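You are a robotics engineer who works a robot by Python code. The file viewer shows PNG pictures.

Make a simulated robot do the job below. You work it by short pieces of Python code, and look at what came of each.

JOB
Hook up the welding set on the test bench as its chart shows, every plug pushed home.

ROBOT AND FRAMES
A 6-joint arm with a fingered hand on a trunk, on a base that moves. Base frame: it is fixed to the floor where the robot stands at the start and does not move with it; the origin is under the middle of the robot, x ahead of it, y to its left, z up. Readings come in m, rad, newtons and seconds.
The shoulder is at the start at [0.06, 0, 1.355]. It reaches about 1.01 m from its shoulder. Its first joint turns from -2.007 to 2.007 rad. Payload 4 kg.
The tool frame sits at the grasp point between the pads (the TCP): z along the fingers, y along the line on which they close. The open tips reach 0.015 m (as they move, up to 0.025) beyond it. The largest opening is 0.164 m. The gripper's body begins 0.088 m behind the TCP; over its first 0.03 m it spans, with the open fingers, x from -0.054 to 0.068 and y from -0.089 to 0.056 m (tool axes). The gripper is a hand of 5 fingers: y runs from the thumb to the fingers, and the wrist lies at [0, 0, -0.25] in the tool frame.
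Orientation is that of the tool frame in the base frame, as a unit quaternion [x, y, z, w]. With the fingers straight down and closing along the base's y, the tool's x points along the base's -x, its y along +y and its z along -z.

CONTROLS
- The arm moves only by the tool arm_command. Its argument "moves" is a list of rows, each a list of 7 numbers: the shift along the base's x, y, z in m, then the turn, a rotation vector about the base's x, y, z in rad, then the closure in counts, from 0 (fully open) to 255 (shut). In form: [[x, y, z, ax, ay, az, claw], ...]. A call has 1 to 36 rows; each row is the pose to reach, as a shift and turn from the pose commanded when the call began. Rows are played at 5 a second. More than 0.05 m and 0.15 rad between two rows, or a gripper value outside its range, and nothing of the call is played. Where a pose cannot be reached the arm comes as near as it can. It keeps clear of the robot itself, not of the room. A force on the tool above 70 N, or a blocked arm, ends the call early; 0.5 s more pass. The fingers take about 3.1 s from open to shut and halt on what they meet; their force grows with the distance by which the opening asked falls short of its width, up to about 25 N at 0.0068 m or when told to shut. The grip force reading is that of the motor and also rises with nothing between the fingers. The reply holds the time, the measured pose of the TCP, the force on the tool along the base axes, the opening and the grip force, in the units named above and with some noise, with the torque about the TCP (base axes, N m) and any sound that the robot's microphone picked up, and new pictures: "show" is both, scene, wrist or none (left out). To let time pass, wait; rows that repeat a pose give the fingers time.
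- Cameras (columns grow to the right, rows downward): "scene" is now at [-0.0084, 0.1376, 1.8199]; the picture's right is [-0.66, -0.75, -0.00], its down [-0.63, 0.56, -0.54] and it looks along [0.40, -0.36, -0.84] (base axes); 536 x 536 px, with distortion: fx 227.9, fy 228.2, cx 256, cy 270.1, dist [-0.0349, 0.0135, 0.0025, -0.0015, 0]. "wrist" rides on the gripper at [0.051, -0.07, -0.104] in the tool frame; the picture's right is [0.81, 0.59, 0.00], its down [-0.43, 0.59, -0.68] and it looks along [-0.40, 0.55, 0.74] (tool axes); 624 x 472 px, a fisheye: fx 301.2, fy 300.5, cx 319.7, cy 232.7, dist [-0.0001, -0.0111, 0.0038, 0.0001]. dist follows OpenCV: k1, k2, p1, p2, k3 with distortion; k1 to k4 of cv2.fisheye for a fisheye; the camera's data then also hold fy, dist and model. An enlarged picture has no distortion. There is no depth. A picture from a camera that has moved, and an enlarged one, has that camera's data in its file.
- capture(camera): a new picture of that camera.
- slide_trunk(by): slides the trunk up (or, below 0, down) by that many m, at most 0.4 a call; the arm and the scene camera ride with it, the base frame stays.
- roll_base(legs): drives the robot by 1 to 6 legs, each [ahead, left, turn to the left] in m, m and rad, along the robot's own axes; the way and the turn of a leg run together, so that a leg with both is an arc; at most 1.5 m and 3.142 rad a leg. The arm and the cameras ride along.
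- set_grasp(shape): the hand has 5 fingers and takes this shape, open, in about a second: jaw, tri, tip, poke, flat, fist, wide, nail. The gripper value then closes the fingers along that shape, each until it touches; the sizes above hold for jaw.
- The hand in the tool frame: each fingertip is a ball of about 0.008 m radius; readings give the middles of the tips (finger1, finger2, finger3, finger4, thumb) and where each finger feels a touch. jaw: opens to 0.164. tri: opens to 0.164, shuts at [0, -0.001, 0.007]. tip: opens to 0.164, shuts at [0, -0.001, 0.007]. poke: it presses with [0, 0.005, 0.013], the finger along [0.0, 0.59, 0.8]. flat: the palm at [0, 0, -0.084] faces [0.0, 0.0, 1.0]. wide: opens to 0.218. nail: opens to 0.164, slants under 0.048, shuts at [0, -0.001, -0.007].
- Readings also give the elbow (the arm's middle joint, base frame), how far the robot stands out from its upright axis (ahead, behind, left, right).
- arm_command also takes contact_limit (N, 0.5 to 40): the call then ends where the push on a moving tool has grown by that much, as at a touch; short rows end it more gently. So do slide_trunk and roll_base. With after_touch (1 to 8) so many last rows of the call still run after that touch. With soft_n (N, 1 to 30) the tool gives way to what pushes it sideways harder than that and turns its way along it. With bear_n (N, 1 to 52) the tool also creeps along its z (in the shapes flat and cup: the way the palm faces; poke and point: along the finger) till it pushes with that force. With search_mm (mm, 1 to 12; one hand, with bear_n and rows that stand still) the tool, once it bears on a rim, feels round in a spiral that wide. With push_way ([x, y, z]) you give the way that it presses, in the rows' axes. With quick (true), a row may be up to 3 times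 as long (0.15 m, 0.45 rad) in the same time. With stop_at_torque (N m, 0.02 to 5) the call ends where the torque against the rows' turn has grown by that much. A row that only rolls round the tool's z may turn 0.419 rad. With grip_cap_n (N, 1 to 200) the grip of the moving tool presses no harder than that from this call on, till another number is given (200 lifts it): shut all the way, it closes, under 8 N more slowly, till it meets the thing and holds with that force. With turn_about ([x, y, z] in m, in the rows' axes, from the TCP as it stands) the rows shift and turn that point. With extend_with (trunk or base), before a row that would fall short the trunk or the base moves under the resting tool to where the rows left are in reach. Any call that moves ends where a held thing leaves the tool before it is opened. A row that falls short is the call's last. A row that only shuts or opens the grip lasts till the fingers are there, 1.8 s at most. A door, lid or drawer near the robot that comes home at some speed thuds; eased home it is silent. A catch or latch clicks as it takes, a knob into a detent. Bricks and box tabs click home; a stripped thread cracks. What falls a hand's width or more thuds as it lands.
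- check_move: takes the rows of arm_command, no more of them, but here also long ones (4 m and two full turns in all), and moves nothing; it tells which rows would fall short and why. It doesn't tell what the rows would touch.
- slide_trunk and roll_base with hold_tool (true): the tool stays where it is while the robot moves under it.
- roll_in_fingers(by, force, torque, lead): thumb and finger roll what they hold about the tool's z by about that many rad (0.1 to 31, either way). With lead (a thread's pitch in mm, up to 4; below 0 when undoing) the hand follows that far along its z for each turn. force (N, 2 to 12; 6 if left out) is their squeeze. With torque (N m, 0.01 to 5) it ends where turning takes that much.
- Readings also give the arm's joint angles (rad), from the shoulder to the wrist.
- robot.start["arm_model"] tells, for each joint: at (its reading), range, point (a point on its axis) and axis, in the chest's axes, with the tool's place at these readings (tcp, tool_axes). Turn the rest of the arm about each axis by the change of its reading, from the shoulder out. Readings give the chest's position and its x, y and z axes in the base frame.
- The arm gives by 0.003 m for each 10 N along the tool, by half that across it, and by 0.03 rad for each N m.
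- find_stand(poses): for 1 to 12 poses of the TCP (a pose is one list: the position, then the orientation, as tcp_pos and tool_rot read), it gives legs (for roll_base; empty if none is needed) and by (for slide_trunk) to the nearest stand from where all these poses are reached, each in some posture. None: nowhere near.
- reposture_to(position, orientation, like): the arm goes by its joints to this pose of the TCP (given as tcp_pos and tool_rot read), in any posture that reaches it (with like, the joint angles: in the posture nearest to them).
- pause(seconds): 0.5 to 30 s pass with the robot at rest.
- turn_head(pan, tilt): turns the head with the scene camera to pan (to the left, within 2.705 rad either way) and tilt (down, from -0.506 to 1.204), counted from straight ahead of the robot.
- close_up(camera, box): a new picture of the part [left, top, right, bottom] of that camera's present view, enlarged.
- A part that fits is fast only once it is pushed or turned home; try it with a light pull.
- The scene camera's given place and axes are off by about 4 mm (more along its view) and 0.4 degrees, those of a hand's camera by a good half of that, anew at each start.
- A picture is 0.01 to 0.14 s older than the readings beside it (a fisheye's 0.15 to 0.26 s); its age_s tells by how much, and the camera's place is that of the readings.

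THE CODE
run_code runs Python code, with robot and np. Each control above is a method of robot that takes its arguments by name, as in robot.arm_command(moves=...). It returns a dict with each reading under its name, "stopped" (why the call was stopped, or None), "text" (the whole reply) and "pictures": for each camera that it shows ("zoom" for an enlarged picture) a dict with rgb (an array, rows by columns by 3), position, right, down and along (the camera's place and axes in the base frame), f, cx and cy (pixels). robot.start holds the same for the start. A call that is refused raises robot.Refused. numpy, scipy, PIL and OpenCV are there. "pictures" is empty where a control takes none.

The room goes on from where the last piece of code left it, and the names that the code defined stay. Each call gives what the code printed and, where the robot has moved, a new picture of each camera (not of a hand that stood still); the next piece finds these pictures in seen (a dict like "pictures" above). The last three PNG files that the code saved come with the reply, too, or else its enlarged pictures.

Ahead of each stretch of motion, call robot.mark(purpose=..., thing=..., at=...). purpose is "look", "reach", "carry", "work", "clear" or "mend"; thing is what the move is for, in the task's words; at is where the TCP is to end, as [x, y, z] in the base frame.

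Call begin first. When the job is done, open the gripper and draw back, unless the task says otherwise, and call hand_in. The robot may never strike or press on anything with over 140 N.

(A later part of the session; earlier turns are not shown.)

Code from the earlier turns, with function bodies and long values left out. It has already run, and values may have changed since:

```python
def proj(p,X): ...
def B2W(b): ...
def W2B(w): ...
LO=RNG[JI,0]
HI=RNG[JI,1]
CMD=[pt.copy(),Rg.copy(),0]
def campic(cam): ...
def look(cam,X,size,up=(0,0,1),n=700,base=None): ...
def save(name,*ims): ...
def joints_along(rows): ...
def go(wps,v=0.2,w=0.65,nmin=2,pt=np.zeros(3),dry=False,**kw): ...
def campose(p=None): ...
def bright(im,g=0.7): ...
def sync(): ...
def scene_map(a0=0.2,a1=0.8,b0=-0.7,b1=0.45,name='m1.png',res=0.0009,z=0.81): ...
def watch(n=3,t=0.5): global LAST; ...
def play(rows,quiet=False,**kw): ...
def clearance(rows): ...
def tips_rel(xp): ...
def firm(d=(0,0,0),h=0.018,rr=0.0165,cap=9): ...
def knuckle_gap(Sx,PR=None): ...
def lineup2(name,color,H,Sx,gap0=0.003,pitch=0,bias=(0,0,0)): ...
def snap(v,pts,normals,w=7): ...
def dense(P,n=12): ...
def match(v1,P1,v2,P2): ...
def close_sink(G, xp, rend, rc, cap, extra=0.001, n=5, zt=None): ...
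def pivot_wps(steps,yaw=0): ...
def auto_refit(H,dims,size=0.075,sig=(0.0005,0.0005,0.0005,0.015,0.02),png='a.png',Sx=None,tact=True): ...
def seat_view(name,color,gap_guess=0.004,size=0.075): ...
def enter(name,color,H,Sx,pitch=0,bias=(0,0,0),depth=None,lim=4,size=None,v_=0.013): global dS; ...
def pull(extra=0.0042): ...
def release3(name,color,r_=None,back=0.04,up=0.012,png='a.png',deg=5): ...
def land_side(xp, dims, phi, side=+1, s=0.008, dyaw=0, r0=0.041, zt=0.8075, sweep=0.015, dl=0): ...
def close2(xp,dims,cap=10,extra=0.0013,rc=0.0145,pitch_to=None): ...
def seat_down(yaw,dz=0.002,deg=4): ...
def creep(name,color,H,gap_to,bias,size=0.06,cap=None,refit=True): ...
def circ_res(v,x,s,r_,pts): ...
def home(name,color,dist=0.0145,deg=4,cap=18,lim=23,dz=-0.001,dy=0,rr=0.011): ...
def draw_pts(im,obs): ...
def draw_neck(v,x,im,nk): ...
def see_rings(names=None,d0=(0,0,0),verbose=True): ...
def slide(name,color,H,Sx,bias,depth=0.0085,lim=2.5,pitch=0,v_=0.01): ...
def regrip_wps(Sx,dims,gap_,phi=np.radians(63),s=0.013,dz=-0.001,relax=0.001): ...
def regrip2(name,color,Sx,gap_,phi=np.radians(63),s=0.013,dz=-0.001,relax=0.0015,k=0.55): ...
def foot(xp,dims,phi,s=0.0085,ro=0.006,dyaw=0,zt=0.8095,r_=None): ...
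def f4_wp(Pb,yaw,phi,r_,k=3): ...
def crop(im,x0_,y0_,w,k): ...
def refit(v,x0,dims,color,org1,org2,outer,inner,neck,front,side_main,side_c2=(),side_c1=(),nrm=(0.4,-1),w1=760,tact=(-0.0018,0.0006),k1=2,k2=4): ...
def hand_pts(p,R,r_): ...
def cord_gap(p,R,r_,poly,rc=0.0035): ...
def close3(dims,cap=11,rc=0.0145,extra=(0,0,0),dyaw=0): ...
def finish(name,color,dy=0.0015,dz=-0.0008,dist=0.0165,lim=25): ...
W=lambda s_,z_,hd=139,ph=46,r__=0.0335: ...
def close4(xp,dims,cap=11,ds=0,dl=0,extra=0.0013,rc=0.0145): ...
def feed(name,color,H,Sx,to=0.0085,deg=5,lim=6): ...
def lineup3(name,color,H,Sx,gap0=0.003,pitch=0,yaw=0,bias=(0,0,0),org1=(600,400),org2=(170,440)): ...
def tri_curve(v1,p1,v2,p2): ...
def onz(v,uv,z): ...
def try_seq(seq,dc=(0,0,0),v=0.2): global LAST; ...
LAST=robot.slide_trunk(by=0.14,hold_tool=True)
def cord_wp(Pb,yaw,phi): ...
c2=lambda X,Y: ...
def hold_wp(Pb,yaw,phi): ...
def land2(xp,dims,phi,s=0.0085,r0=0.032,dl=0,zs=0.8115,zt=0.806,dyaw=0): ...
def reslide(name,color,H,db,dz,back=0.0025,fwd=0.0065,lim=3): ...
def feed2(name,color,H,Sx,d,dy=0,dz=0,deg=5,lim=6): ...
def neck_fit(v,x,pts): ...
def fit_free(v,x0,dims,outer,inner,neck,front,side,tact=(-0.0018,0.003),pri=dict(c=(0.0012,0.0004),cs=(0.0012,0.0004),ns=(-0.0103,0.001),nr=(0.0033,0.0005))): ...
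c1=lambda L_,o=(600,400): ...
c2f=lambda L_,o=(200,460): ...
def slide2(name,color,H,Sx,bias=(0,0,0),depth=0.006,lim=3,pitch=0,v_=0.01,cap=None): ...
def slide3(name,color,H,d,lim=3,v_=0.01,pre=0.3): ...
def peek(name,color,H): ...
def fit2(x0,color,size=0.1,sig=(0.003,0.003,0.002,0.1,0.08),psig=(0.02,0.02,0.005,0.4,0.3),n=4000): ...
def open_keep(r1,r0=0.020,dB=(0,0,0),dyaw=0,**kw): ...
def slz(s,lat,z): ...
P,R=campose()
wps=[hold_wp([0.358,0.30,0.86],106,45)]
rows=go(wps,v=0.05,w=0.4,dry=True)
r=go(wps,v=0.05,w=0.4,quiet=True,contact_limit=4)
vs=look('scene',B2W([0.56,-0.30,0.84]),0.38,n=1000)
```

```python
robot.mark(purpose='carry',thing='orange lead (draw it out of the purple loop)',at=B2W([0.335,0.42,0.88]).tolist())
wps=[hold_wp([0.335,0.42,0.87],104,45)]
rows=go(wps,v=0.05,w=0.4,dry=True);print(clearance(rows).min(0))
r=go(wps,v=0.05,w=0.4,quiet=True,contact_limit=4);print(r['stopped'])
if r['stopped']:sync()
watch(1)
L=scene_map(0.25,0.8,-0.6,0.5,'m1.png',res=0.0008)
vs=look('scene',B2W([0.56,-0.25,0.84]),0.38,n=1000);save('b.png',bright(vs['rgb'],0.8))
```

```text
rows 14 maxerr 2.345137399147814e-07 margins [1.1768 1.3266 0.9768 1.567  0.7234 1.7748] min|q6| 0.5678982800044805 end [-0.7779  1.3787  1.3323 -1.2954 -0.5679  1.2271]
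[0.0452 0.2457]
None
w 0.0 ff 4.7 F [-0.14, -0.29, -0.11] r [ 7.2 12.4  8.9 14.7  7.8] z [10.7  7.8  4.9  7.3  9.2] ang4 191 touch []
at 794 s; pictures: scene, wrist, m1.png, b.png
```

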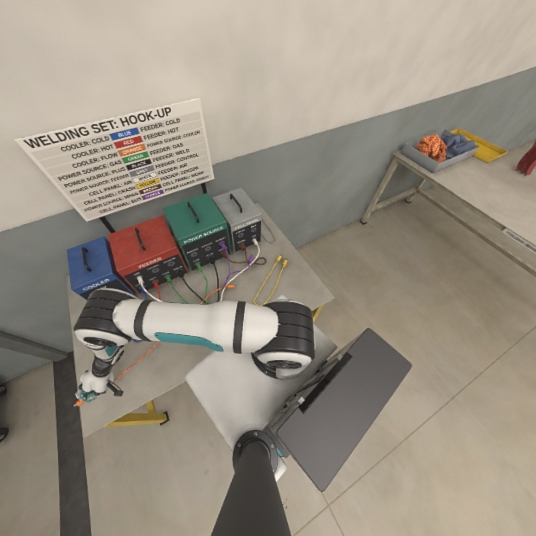

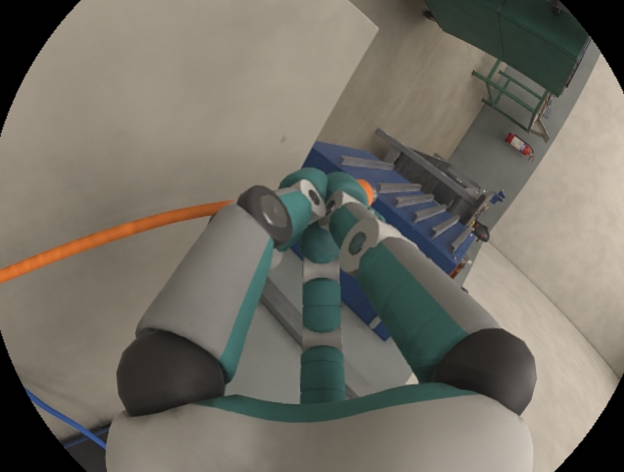

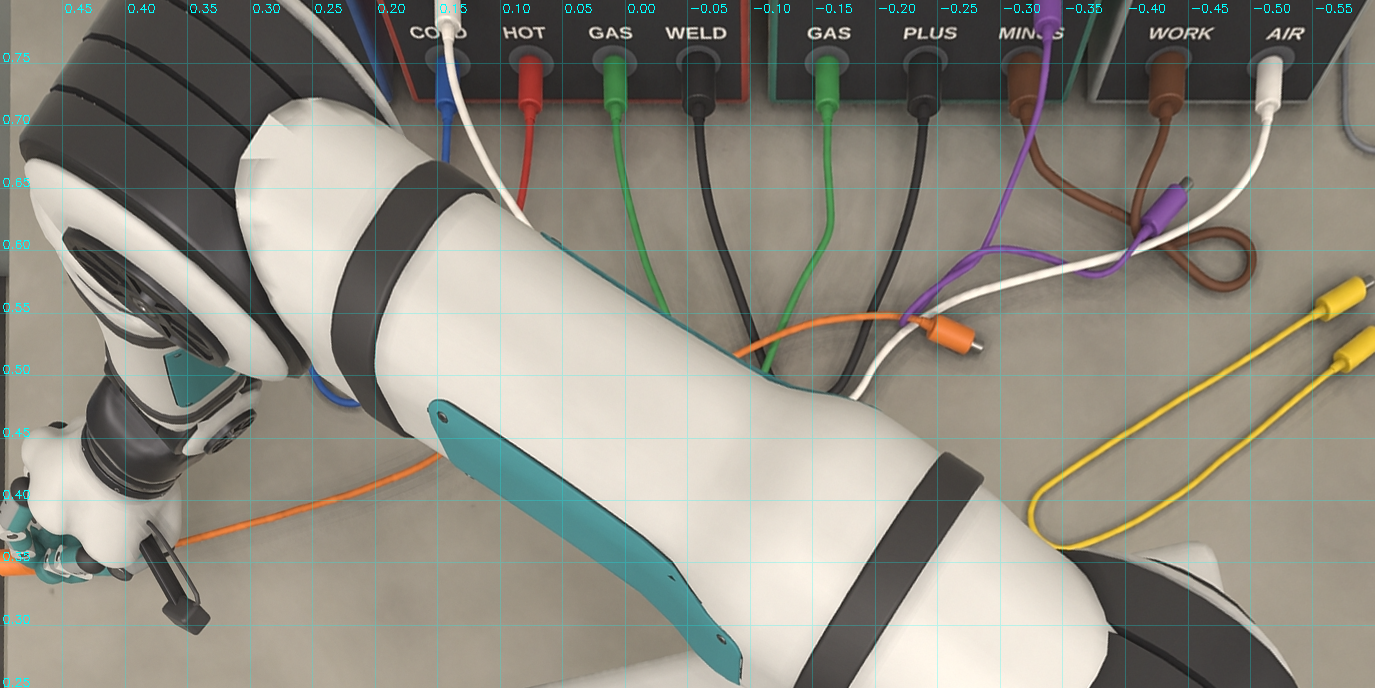

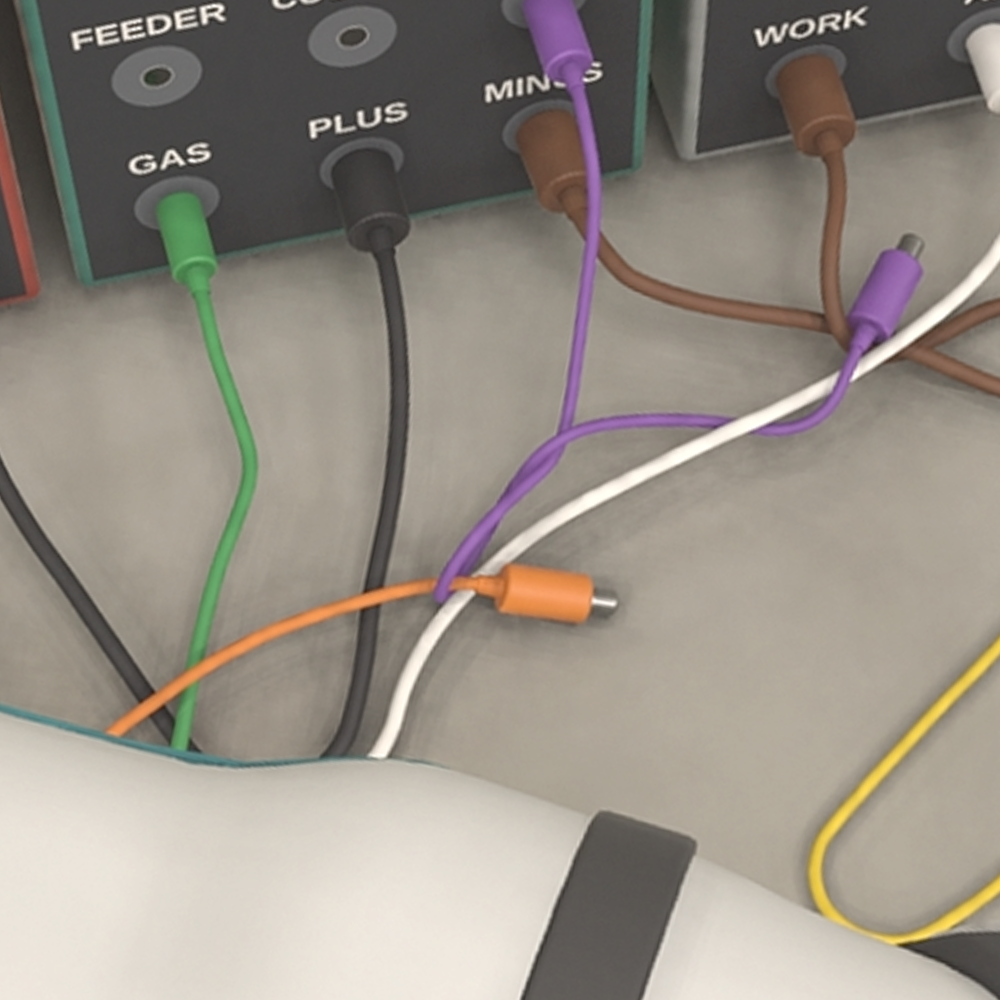

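```python
robot.mark(purpose='carry',thing='orange lead (draw it out of the purple loop)',at=B2W([0.315,0.49,0.90]).tolist())
wps=[hold_wp([0.315,0.49,0.89],104,45)]
rows=go(wps,v=0.05,w=0.4,dry=True);print(clearance(rows).min(0))
r=go(wps,v=0.05,w=0.4,quiet=True,contact_limit=4);print(r['stopped'])
if r['stopped']:sync()
watch(1)
vs=look('scene',B2W([0.56,-0.25,0.84]),0.42,n=1000);save('b.png',bright(vs['rgb'],0.8))
vz=look('scene',B2W([0.55,-0.19,0.82]),0.16,n=800);save('a.png',bright(vz['rgb'],0.8))
```

```text
rows 9 maxerr 4.4320661929229066e-07 margins [1.0858 1.2901 1.1165 1.4214 0.8482 1.5135] min|q6| 0.4957734445207195 end [-0.8689  1.4152  1.1514 -1.4409 -0.4958  1.4885]
[0.0558 0.2748]
None
w 0.0 ff 5.2 F [0.24, -0.5, -0.31] r [ 7.2 12.4  6.8 14.7  7.8] z [10.7  7.8  3.6  7.3  9.2] ang4 191 touch []
at 799 s; pictures: scene, wrist, b.png, a.png
```

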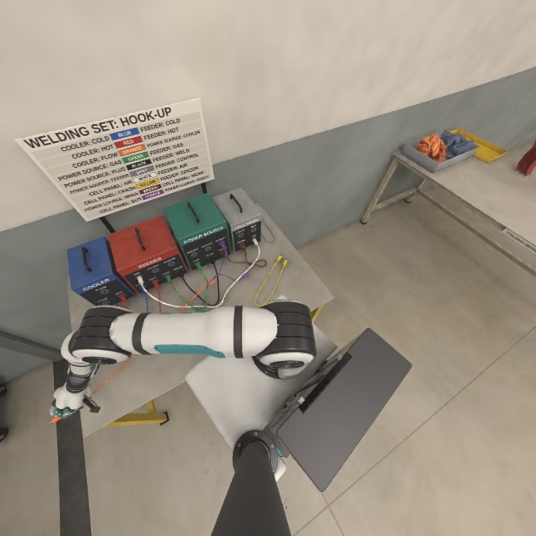

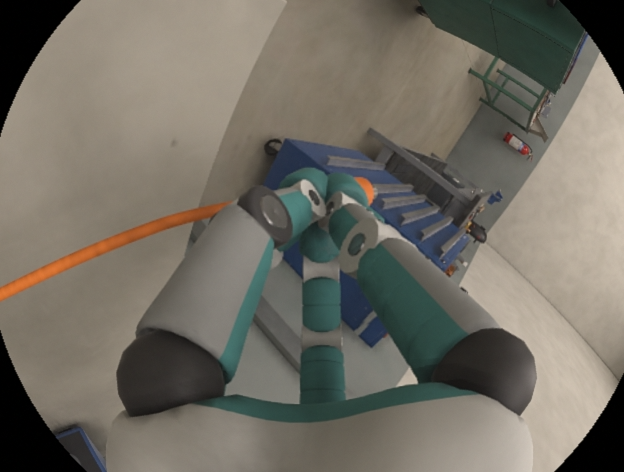

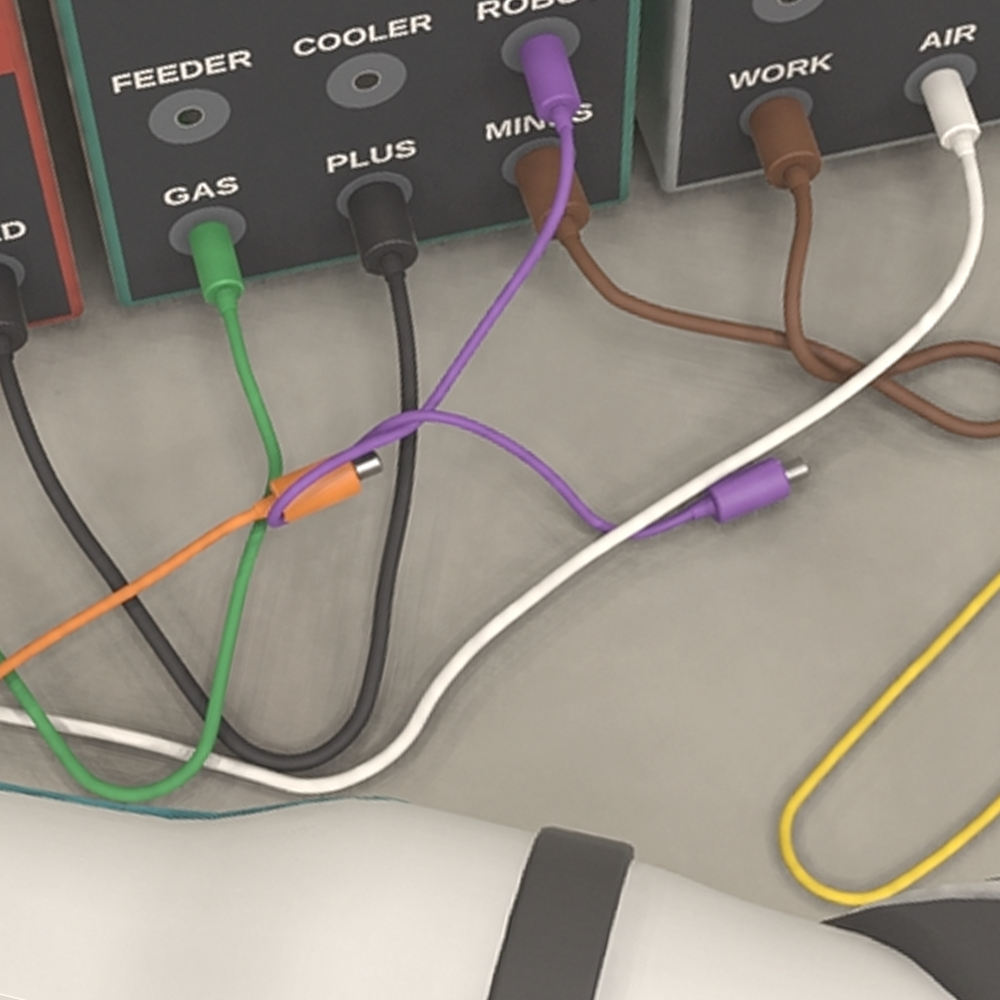

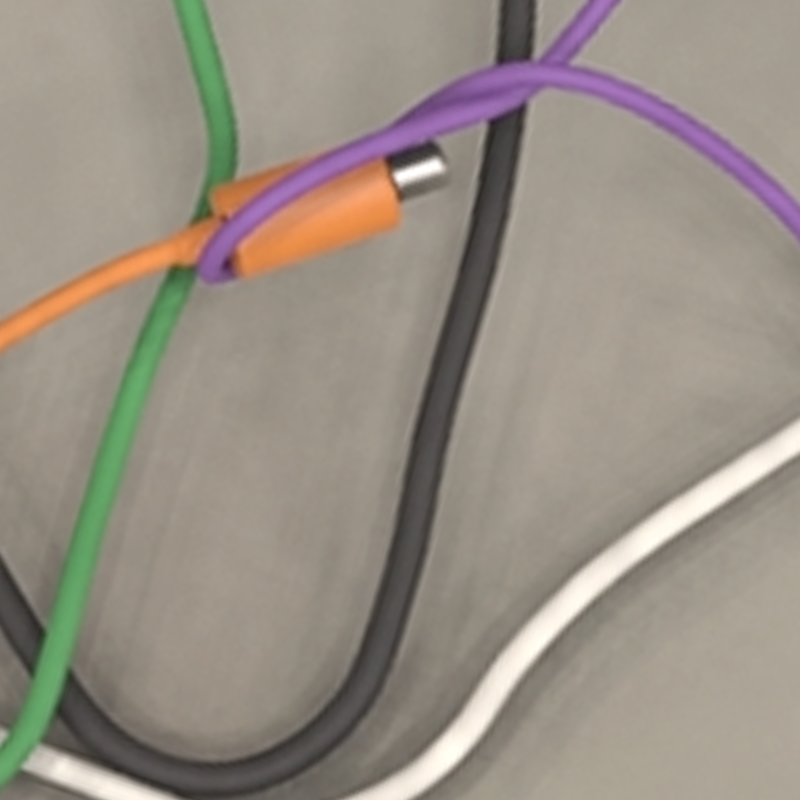

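```python
robot.mark(purpose='carry',thing='orange lead (draw it out of the purple loop)',at=B2W([0.29,0.57,0.89]).tolist())
wps=[hold_wp([0.29,0.57,0.88],104,45)]
rows=go(wps,v=0.05,w=0.4,dry=True);print(clearance(rows).min(0))
go([hold_wp([0.27,0.66,0.88],104,45)],dry=True);go([hold_wp([0.25,0.72,0.88],104,50)],dry=True)
r=go(wps,v=0.05,w=0.4,quiet=True,contact_limit=4);print(r['stopped'])
if r['stopped']:sync()
watch(1)
vs=look('scene',B2W([0.56,-0.20,0.84]),0.46,n=1000);save('b.png',bright(vs['rgb'],0.8))
vz=look('scene',B2W([0.55,-0.15,0.84]),0.2,n=800);save('a.png',bright(vz['rgb'],0.8))
```

```text
rows 10 maxerr 3.740950372728874e-06 margins [0.9972 1.0747 0.6692 1.0271 0.9204 0.9952] min|q6| 0.4520676782336664 end [-0.9575  1.6306  0.7041 -1.8352 -0.4538  2.0067]
[0.0649 0.2949]
rows 6 maxerr 0.05969686120265147 margins [0.9259 1.028  0.5311 0.5636 0.9289 0.4629] min|q6| 0.3696115117486729 end [-1.0288  1.6645  0.566  -2.2988 -0.3696  2.539 ]
rows 7 maxerr 0.12288884527455368 margins [0.8899 0.7329 0.     0.1499 0.8573 0.    ] min|q6| 0.4531729572602873 end [-1.0649  1.9455  0.0349 -2.7125 -0.4532  3.002 ]
STOPPED stopped in row 7: the force on the tool changed by as much as was asked; the commanded pose now lies on the row's line, as far along as the tool got
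stopped in row 7: the force on the tool changed by as much as was asked; the commanded pose now lies on the row's line, as far along as the tool got
w 0.0 ff 11.8 F [0.58, -4.03, -0.35] r [ 5.7 11.2  6.1 13.   6.3] z [9.9 8.1 4.3 7.5 9.2] ang4 194 touch []
at 803 s; pictures: scene, wrist, b.png, a.png
```

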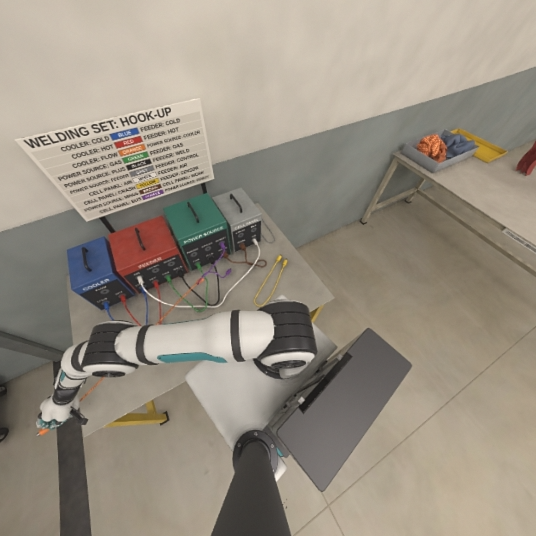

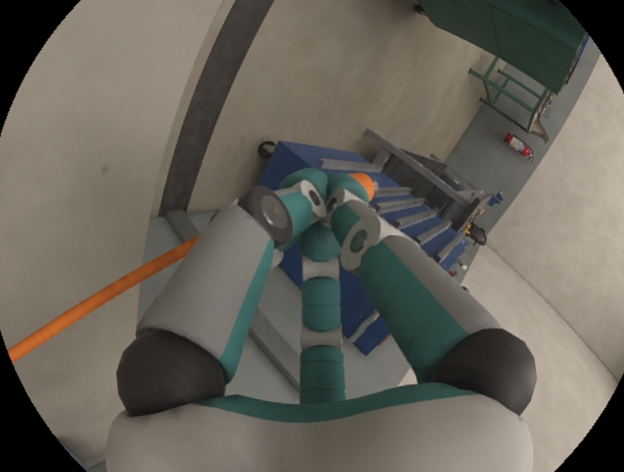

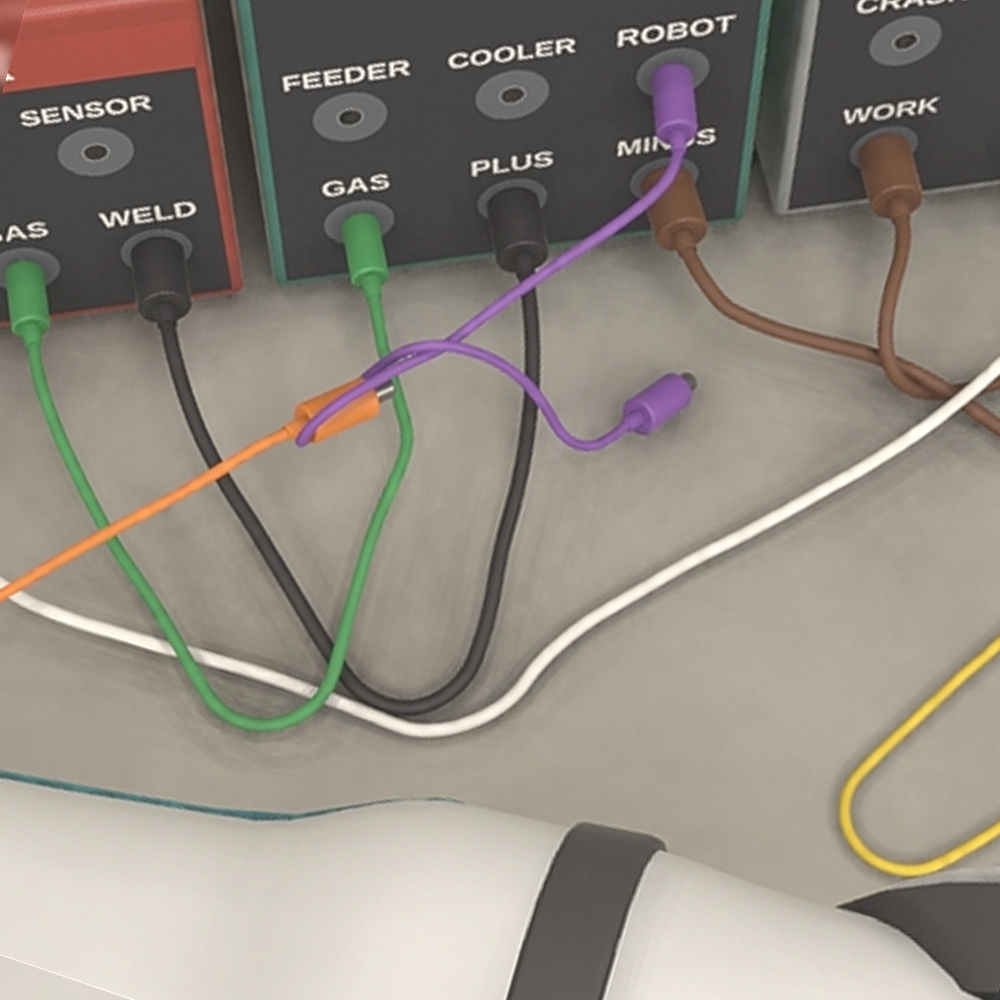

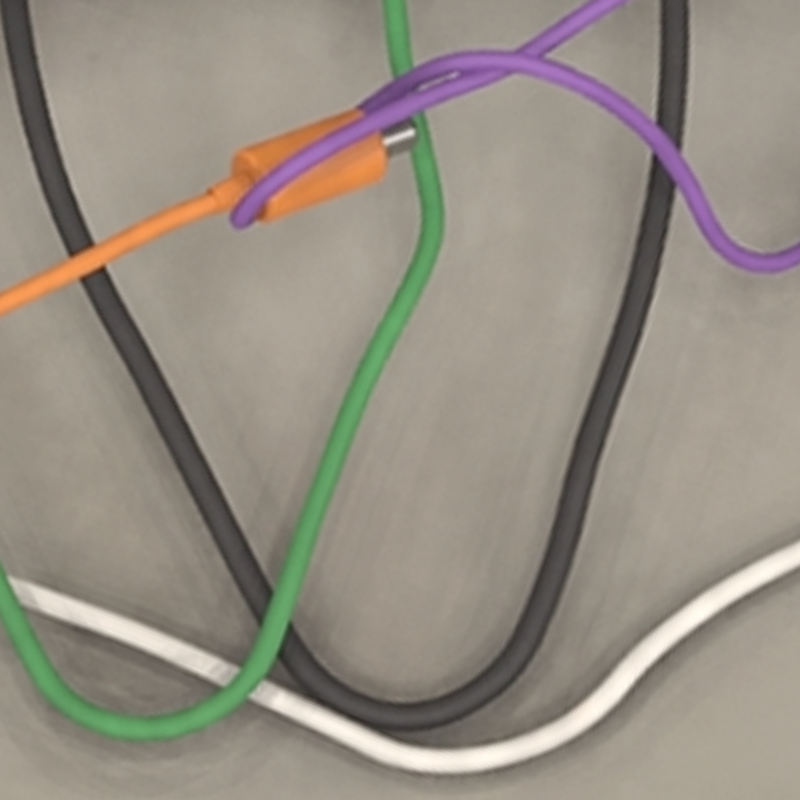

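```python
sync();P,R=campose();T=np.array(LAST['fingertips']);M0=W2B(P+R@(0.5*(T[3]+T[4])));print(M0)
u=M0-np.array([0.66,-0.30,0.93]);u/=np.linalg.norm(u);print(u)
robot.mark(purpose='work',thing='orange lead (draw it out of the purple loop)',at=(P+B2W(0.024*u)).tolist())
rows=[np.r_[B2W(k*u),0,0,0,CMD[2]] for k in np.arange(0.002,0.0241,0.002)]
Q,E=joints_along(np.array(rows));print(E.max(),np.minimum(Q-LO,HI-Q).min(0))
r=play(rows,contact_limit=3,quiet=True);print(r['stopped'])
sync();watch(2);P2,R=campose();print('moved',W2B(P2-P)@u)
vz=look('scene',B2W([0.58,-0.20,0.87]),0.26,n=900);save('a.png',bright(vz['rgb'],0.8))
```

```text
[0.3017 0.5331 0.8837]
[-0.3946  0.9174 -0.051 ]
7.951865920675001e-08 [1.0094 1.1346 0.7914 1.1483 0.9553 1.1411]
STOPPED stopped in row 6: the force on the tool changed by as much as was asked; the commanded pose now lies on the row's line, as far along as the tool got
stopped in row 6: the force on the tool changed by as much as was asked; the commanded pose now lies on the row's line, as far along as the tool got
w 0.0 ff 10.7 F [1.13, -5.09, -0.63] r [ 5.7 11.2  6.1 13.   6.3] z [9.9 8.1 4.3 7.5 9.2] ang4 194 touch []
w 0.0 ff 11.3 F [1.15, -5.25, -0.1] r [ 5.7 11.2  6.1 13.   6.3] z [9.9 8.1 4.3 7.5 9.2] ang4 194 touch []
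moved 0.00687280060241845
at 806 s; pictures: scene, wrist, a.png
```

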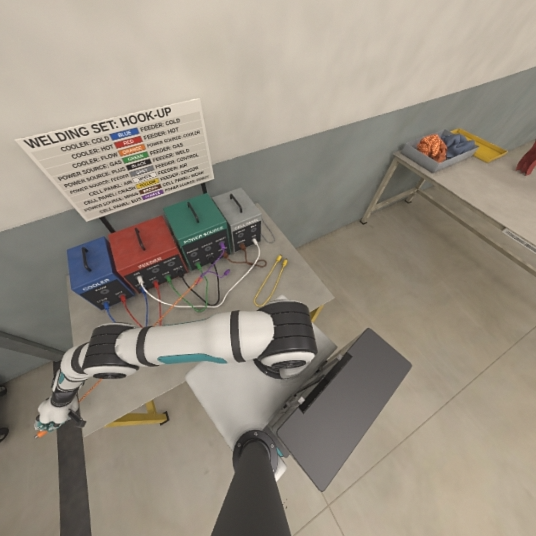

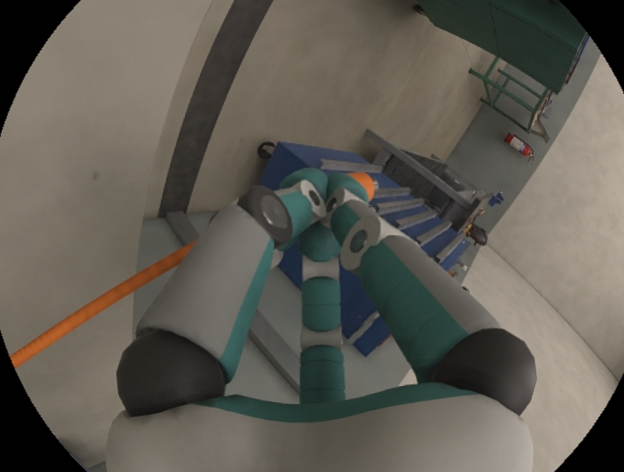

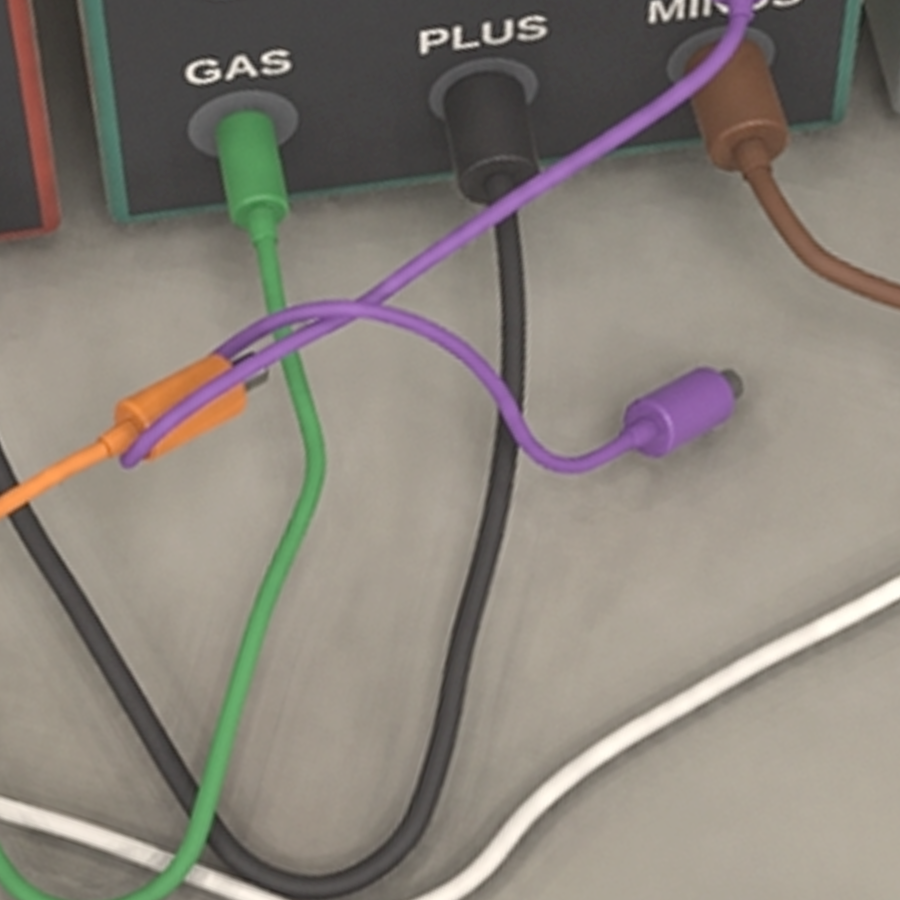

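```python
sync();P,R=campose()
rows=[np.r_[B2W(k*u),0,0,0,CMD[2]] for k in np.arange(0.0015,0.0241,0.0015)]
Q,E=joints_along(np.array(rows));print(E.max(),np.minimum(Q-LO,HI-Q).min(0))
r=play(rows,contact_limit=3,quiet=True);print(r['stopped'],r['wrist_force'])
sync();watch(2);P2,R=campose();print('moved',W2B(P2-P)@u)
vz=look('scene',B2W([0.58,-0.20,0.87]),0.30,n=900);save('a.png',bright(vz['rgb'],0.8))
```

```text
9.885931844953823e-06 [1.0009 1.1226 0.759  1.106  0.9607 1.0849]
None [0.1, -0.7, -0.1]
w 0.0 ff 4.8 F [0.02, 0.25, -0.35] r [ 7.  12.9  6.4 13.7  8.9] z [10.6  8.   4.1  6.1  9.3] ang4 193 touch []
w 0.0 ff 5.1 F [-0.48, -0.49, 0.17] r [ 7.  12.9  6.4 13.7  8.9] z [10.6  8.   4.1  6.1  9.3] ang4 193 touch []
moved 0.02314578904599346
at 812 s; pictures: scene, wrist, a.png
```

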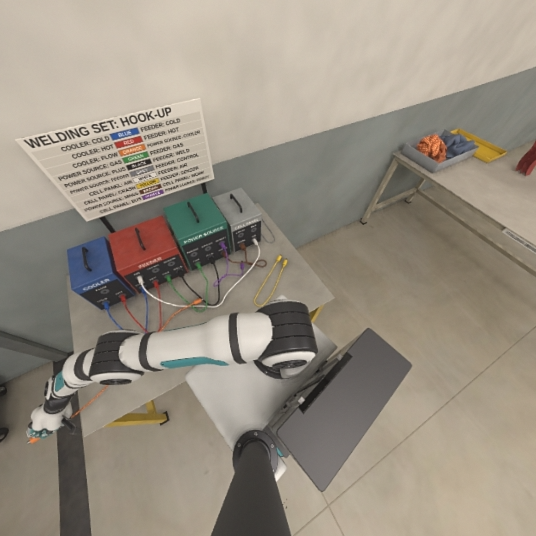

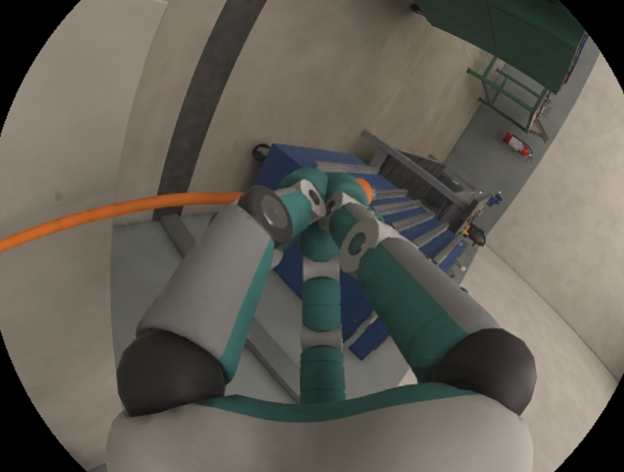

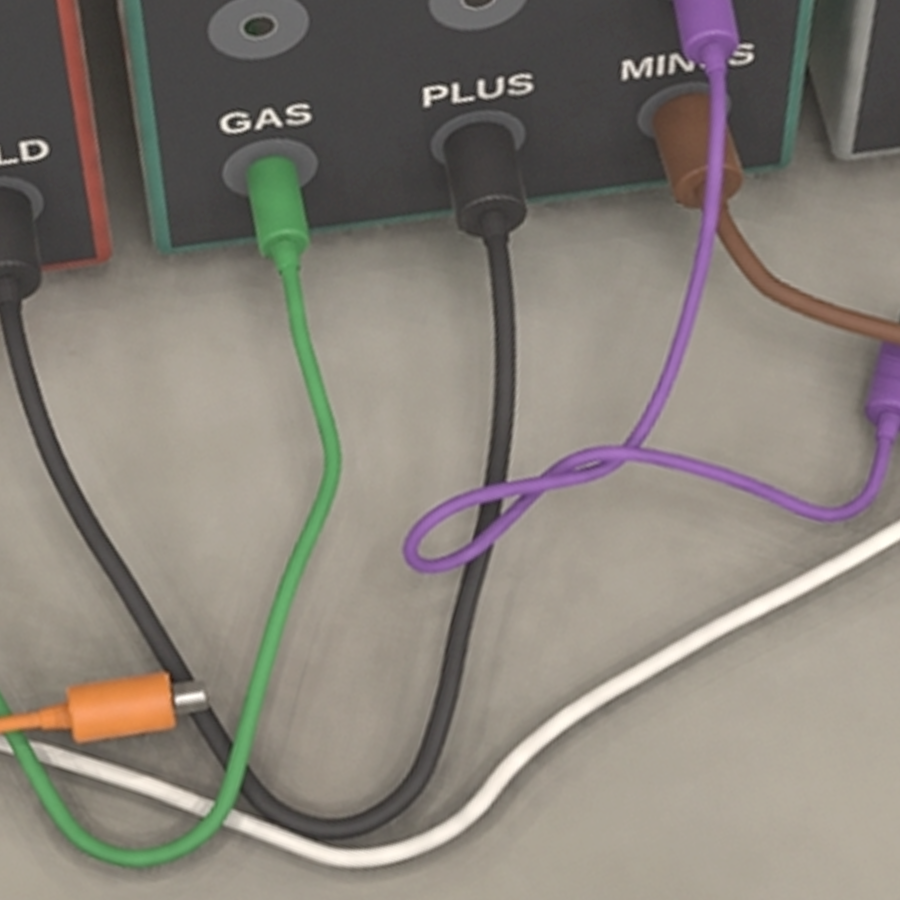

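```python
print([onz(vz,uv,0.815).round(3) for uv in [(72,712),(175,700),(205,695)]])
L=scene_map(0.2,0.8,-0.6,0.55,'m1.png',res=0.0008)
sync();P,R=campose();T=np.array(LAST['fingertips']);M0=W2B(P+R@(0.5*(T[3]+T[4])));print(M0)
wps=[hold_wp([0.22,0.50,1.08],110,45),hold_wp([0.17,0.39,1.27],115,45)]
rows=go(wps,v=0.15,dry=True)
rows=go(wps+[hold_wp([0.20,0.42,1.08],90,45),hold_wp([0.29,0.44,0.92],60,45),hold_wp([0.38,0.42,0.83],45,45)],v=0.15,dry=True)
```

```text
[array([ 0.533, -0.063,  0.815]), array([ 0.532, -0.098,  0.815]), array([ 0.532, -0.108,  0.815])]
[0.2886 0.5589 0.8838]
rows 16 maxerr 8.06610063650915e-06 margins [0.9551 0.6473 0.5931 0.9317 0.8374 1.0145] min|q6| 0.4471704475063844 end [-0.9856  0.3332  1.9725 -1.9307 -0.5763  1.9875]
rows 33 maxerr 9.06436926672157e-06 margins [0.8481 0.6431 0.545  0.9364 0.8422 1.0121] min|q6| 0.3422091803561557 end [-1.0112  1.4706  1.2745  0.7571 -0.4562  0.2485]
at 812 s; pictures: m1.png
```

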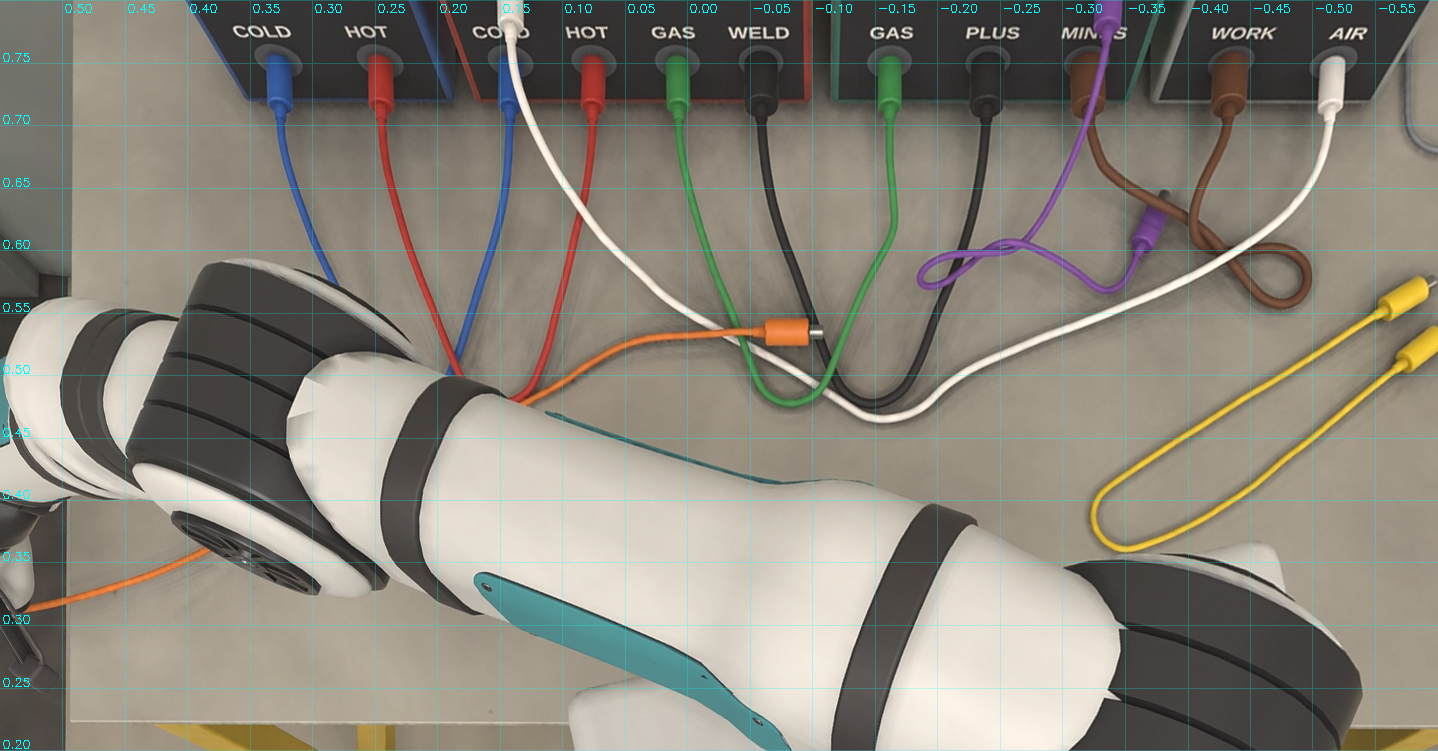

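```python
robot.mark(purpose='carry',thing='orange lead',at=B2W([0.15,0.39,1.32]).tolist())
wps=[hold_wp([0.21,0.51,1.09],110,45),hold_wp([0.15,0.39,1.31],112,45)]
rows=go(wps,v=0.15,dry=True)
r=go(wps,v=0.15,w=0.5,quiet=True);print(r['stopped'])
watch(1)
L=scene_map(0.2,0.8,-0.6,0.55,'m1.png',res=0.0008)
```

```text
rows 18 maxerr 7.039308070265074e-06 margins [0.9121 0.5514 0.5772 0.8287 0.8806 0.8128] min|q6| 0.4453515328171367 end [-1.04    0.2372  1.9884 -2.0337 -0.5332  2.1891]
None
w 0.0 ff 11.1 F [0.27, -0.02, -0.7] r [ 5.8 11.8  5.7 13.6  6.9] z [9.8 7.7 4.3 7.  8.5] ang4 193 touch []
at 817 s; pictures: scene, wrist, m1.png
```

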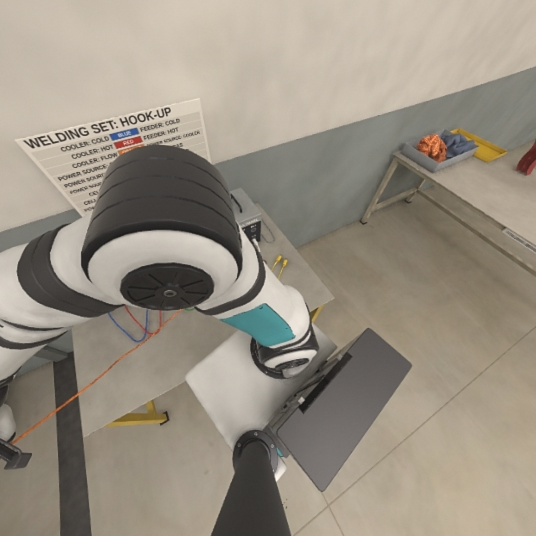

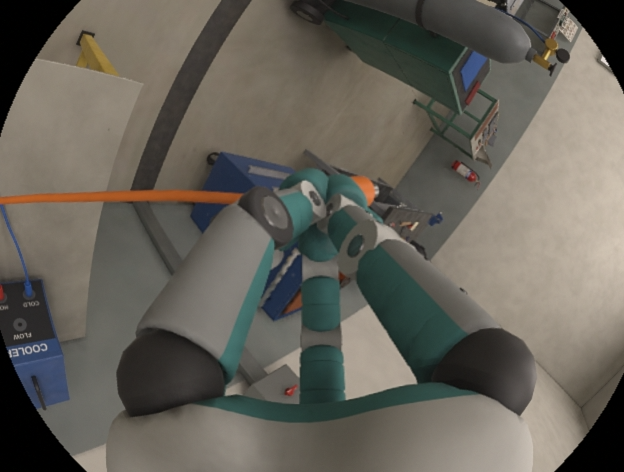

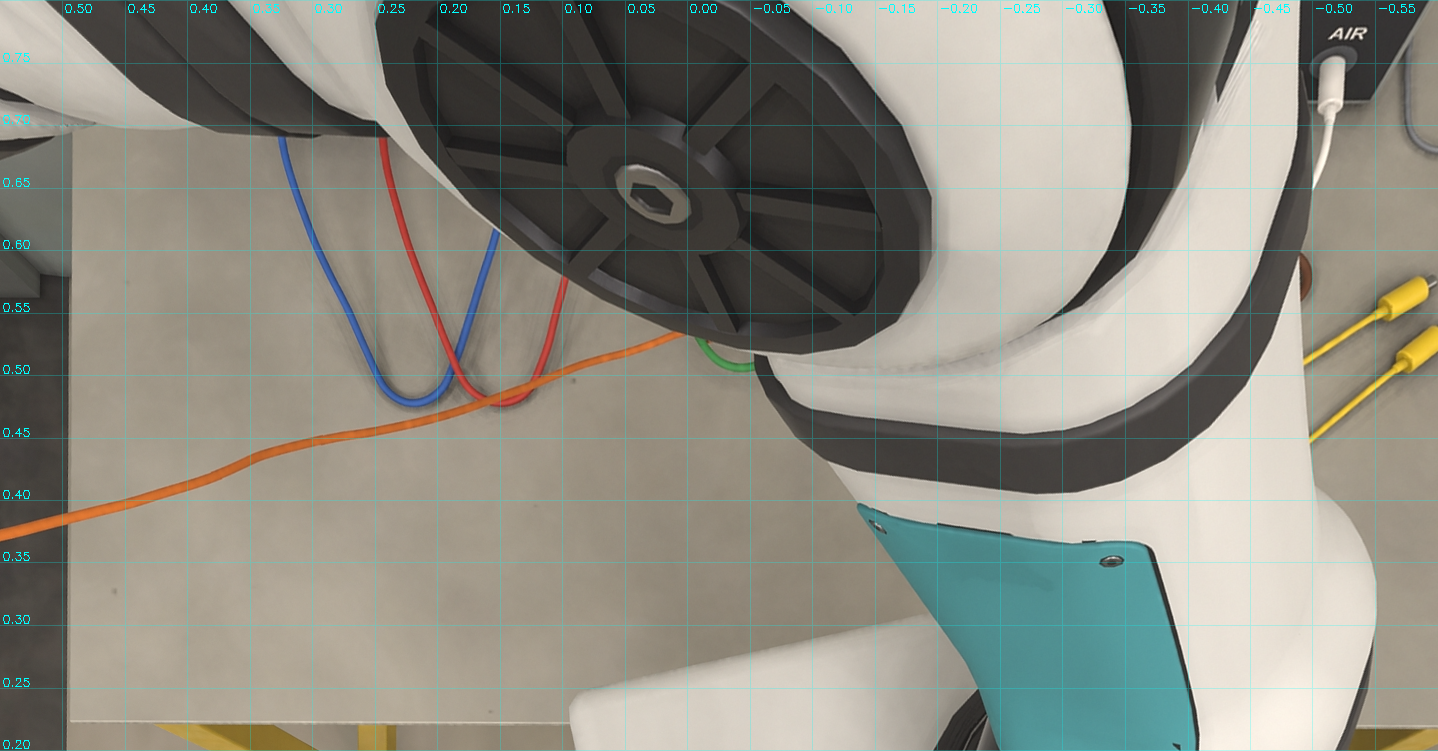

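```python
pw=campic('wrist');print(proj(pw,B2W([0.5,-0.01,0.82])))
vz=look('scene',B2W([0.49,0.0,0.82]),0.25,n=800);save('a.png',bright(vz['rgb'],0.8))
print(LAST['elbow'],W2B(np.array(LAST['elbow'])),W2B(campic('scene')['position']))
watch(2)
for w in [hold_wp([0.06,0.42,1.18],112,45),hold_wp([0.08,0.46,1.10],112,45),hold_wp([0.10,0.40,1.25],105,45)]:go([w],dry=True)
```

```text
[-106.0629  207.9554]
[0.0853, -0.1284, 1.7152] [ 0.1108 -0.1072  1.7152] [-0.0261 -0.0978  1.8474]
w 0.0 ff 11.1 F [0.14, -0.45, -0.89] r [ 5.8 11.8  5.7 13.6  6.9] z [9.8 7.7 4.3 7.  8.5] ang4 193 touch []
w 0.0 ff 11.0 F [0.37, -0.37, -0.54] r [ 5.8 11.8  5.7 13.6  6.9] z [9.8 7.7 4.3 7.  8.5] ang4 193 touch []
rows 6 maxerr 8.016215879894504e-06 margins [0.7135 0.5747 0.5545 0.8634 0.9015 0.841 ] min|q6| 0.3542671643738886 end [-1.2412  0.5094  1.9955 -1.3306 -0.3543  1.5776]
rows 7 maxerr 7.91863398727051e-06 margins [0.7431 0.5859 0.5843 0.8705 0.9006 0.8519] min|q6| 0.3927840064829529 end [-1.2117  0.7617  1.8175 -1.1876 -0.393   1.3978]
rows 3 maxerr 2.6139066431536735e-06 margins [0.7627 0.5703 0.5015 0.8874 0.9386 0.8358] min|q6| 0.2956455275709767 end [-1.1921  0.3169  2.0642 -1.6302 -0.2956  1.9525]
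at 818 s; pictures: scene, wrist, a.png
```

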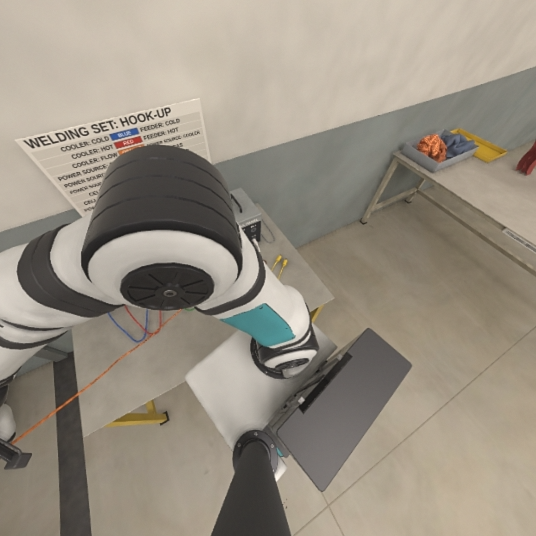

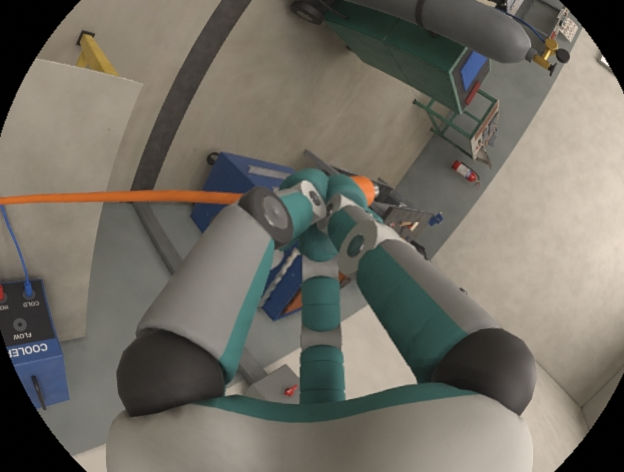

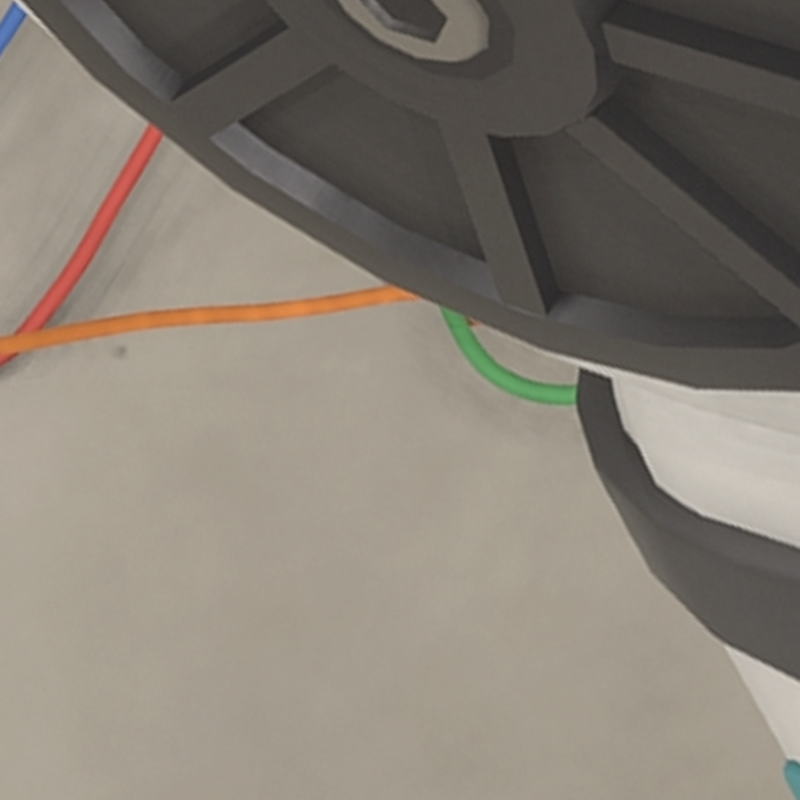

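```python
robot.mark(purpose='carry',thing='orange lead',at=B2W([0.03,0.44,1.22]).tolist())
wps=[hold_wp([0.03,0.44,1.21],120,45)]
rows=go(wps,v=0.08,dry=True)
r=go(wps,v=0.08,w=0.5,quiet=True,contact_limit=4);print(r['stopped'])
if r['stopped']:sync()
watch(1)
vz=look('scene',B2W([0.47,0.0,0.82]),0.35,n=800);save('a.png',bright(vz['rgb'],0.8))
```

```text
rows 12 maxerr 2.0354032417915993e-07 margins [0.6917 0.5659 0.5853 0.8367 0.8856 0.8191] min|q6| 0.42293743567643577 end [-1.2631  0.5081  1.8928 -1.6877 -0.4229  1.8642]
>> heard: thud
None
w 0.0 ff 7.5 F [0.13, -0.13, -0.26] r [ 6.2 11.8  6.3 12.2  6.9] z [9.3 7.8 4.  7.  9.7] ang4 199 touch []
at 826 s; pictures: scene, wrist, a.png
```

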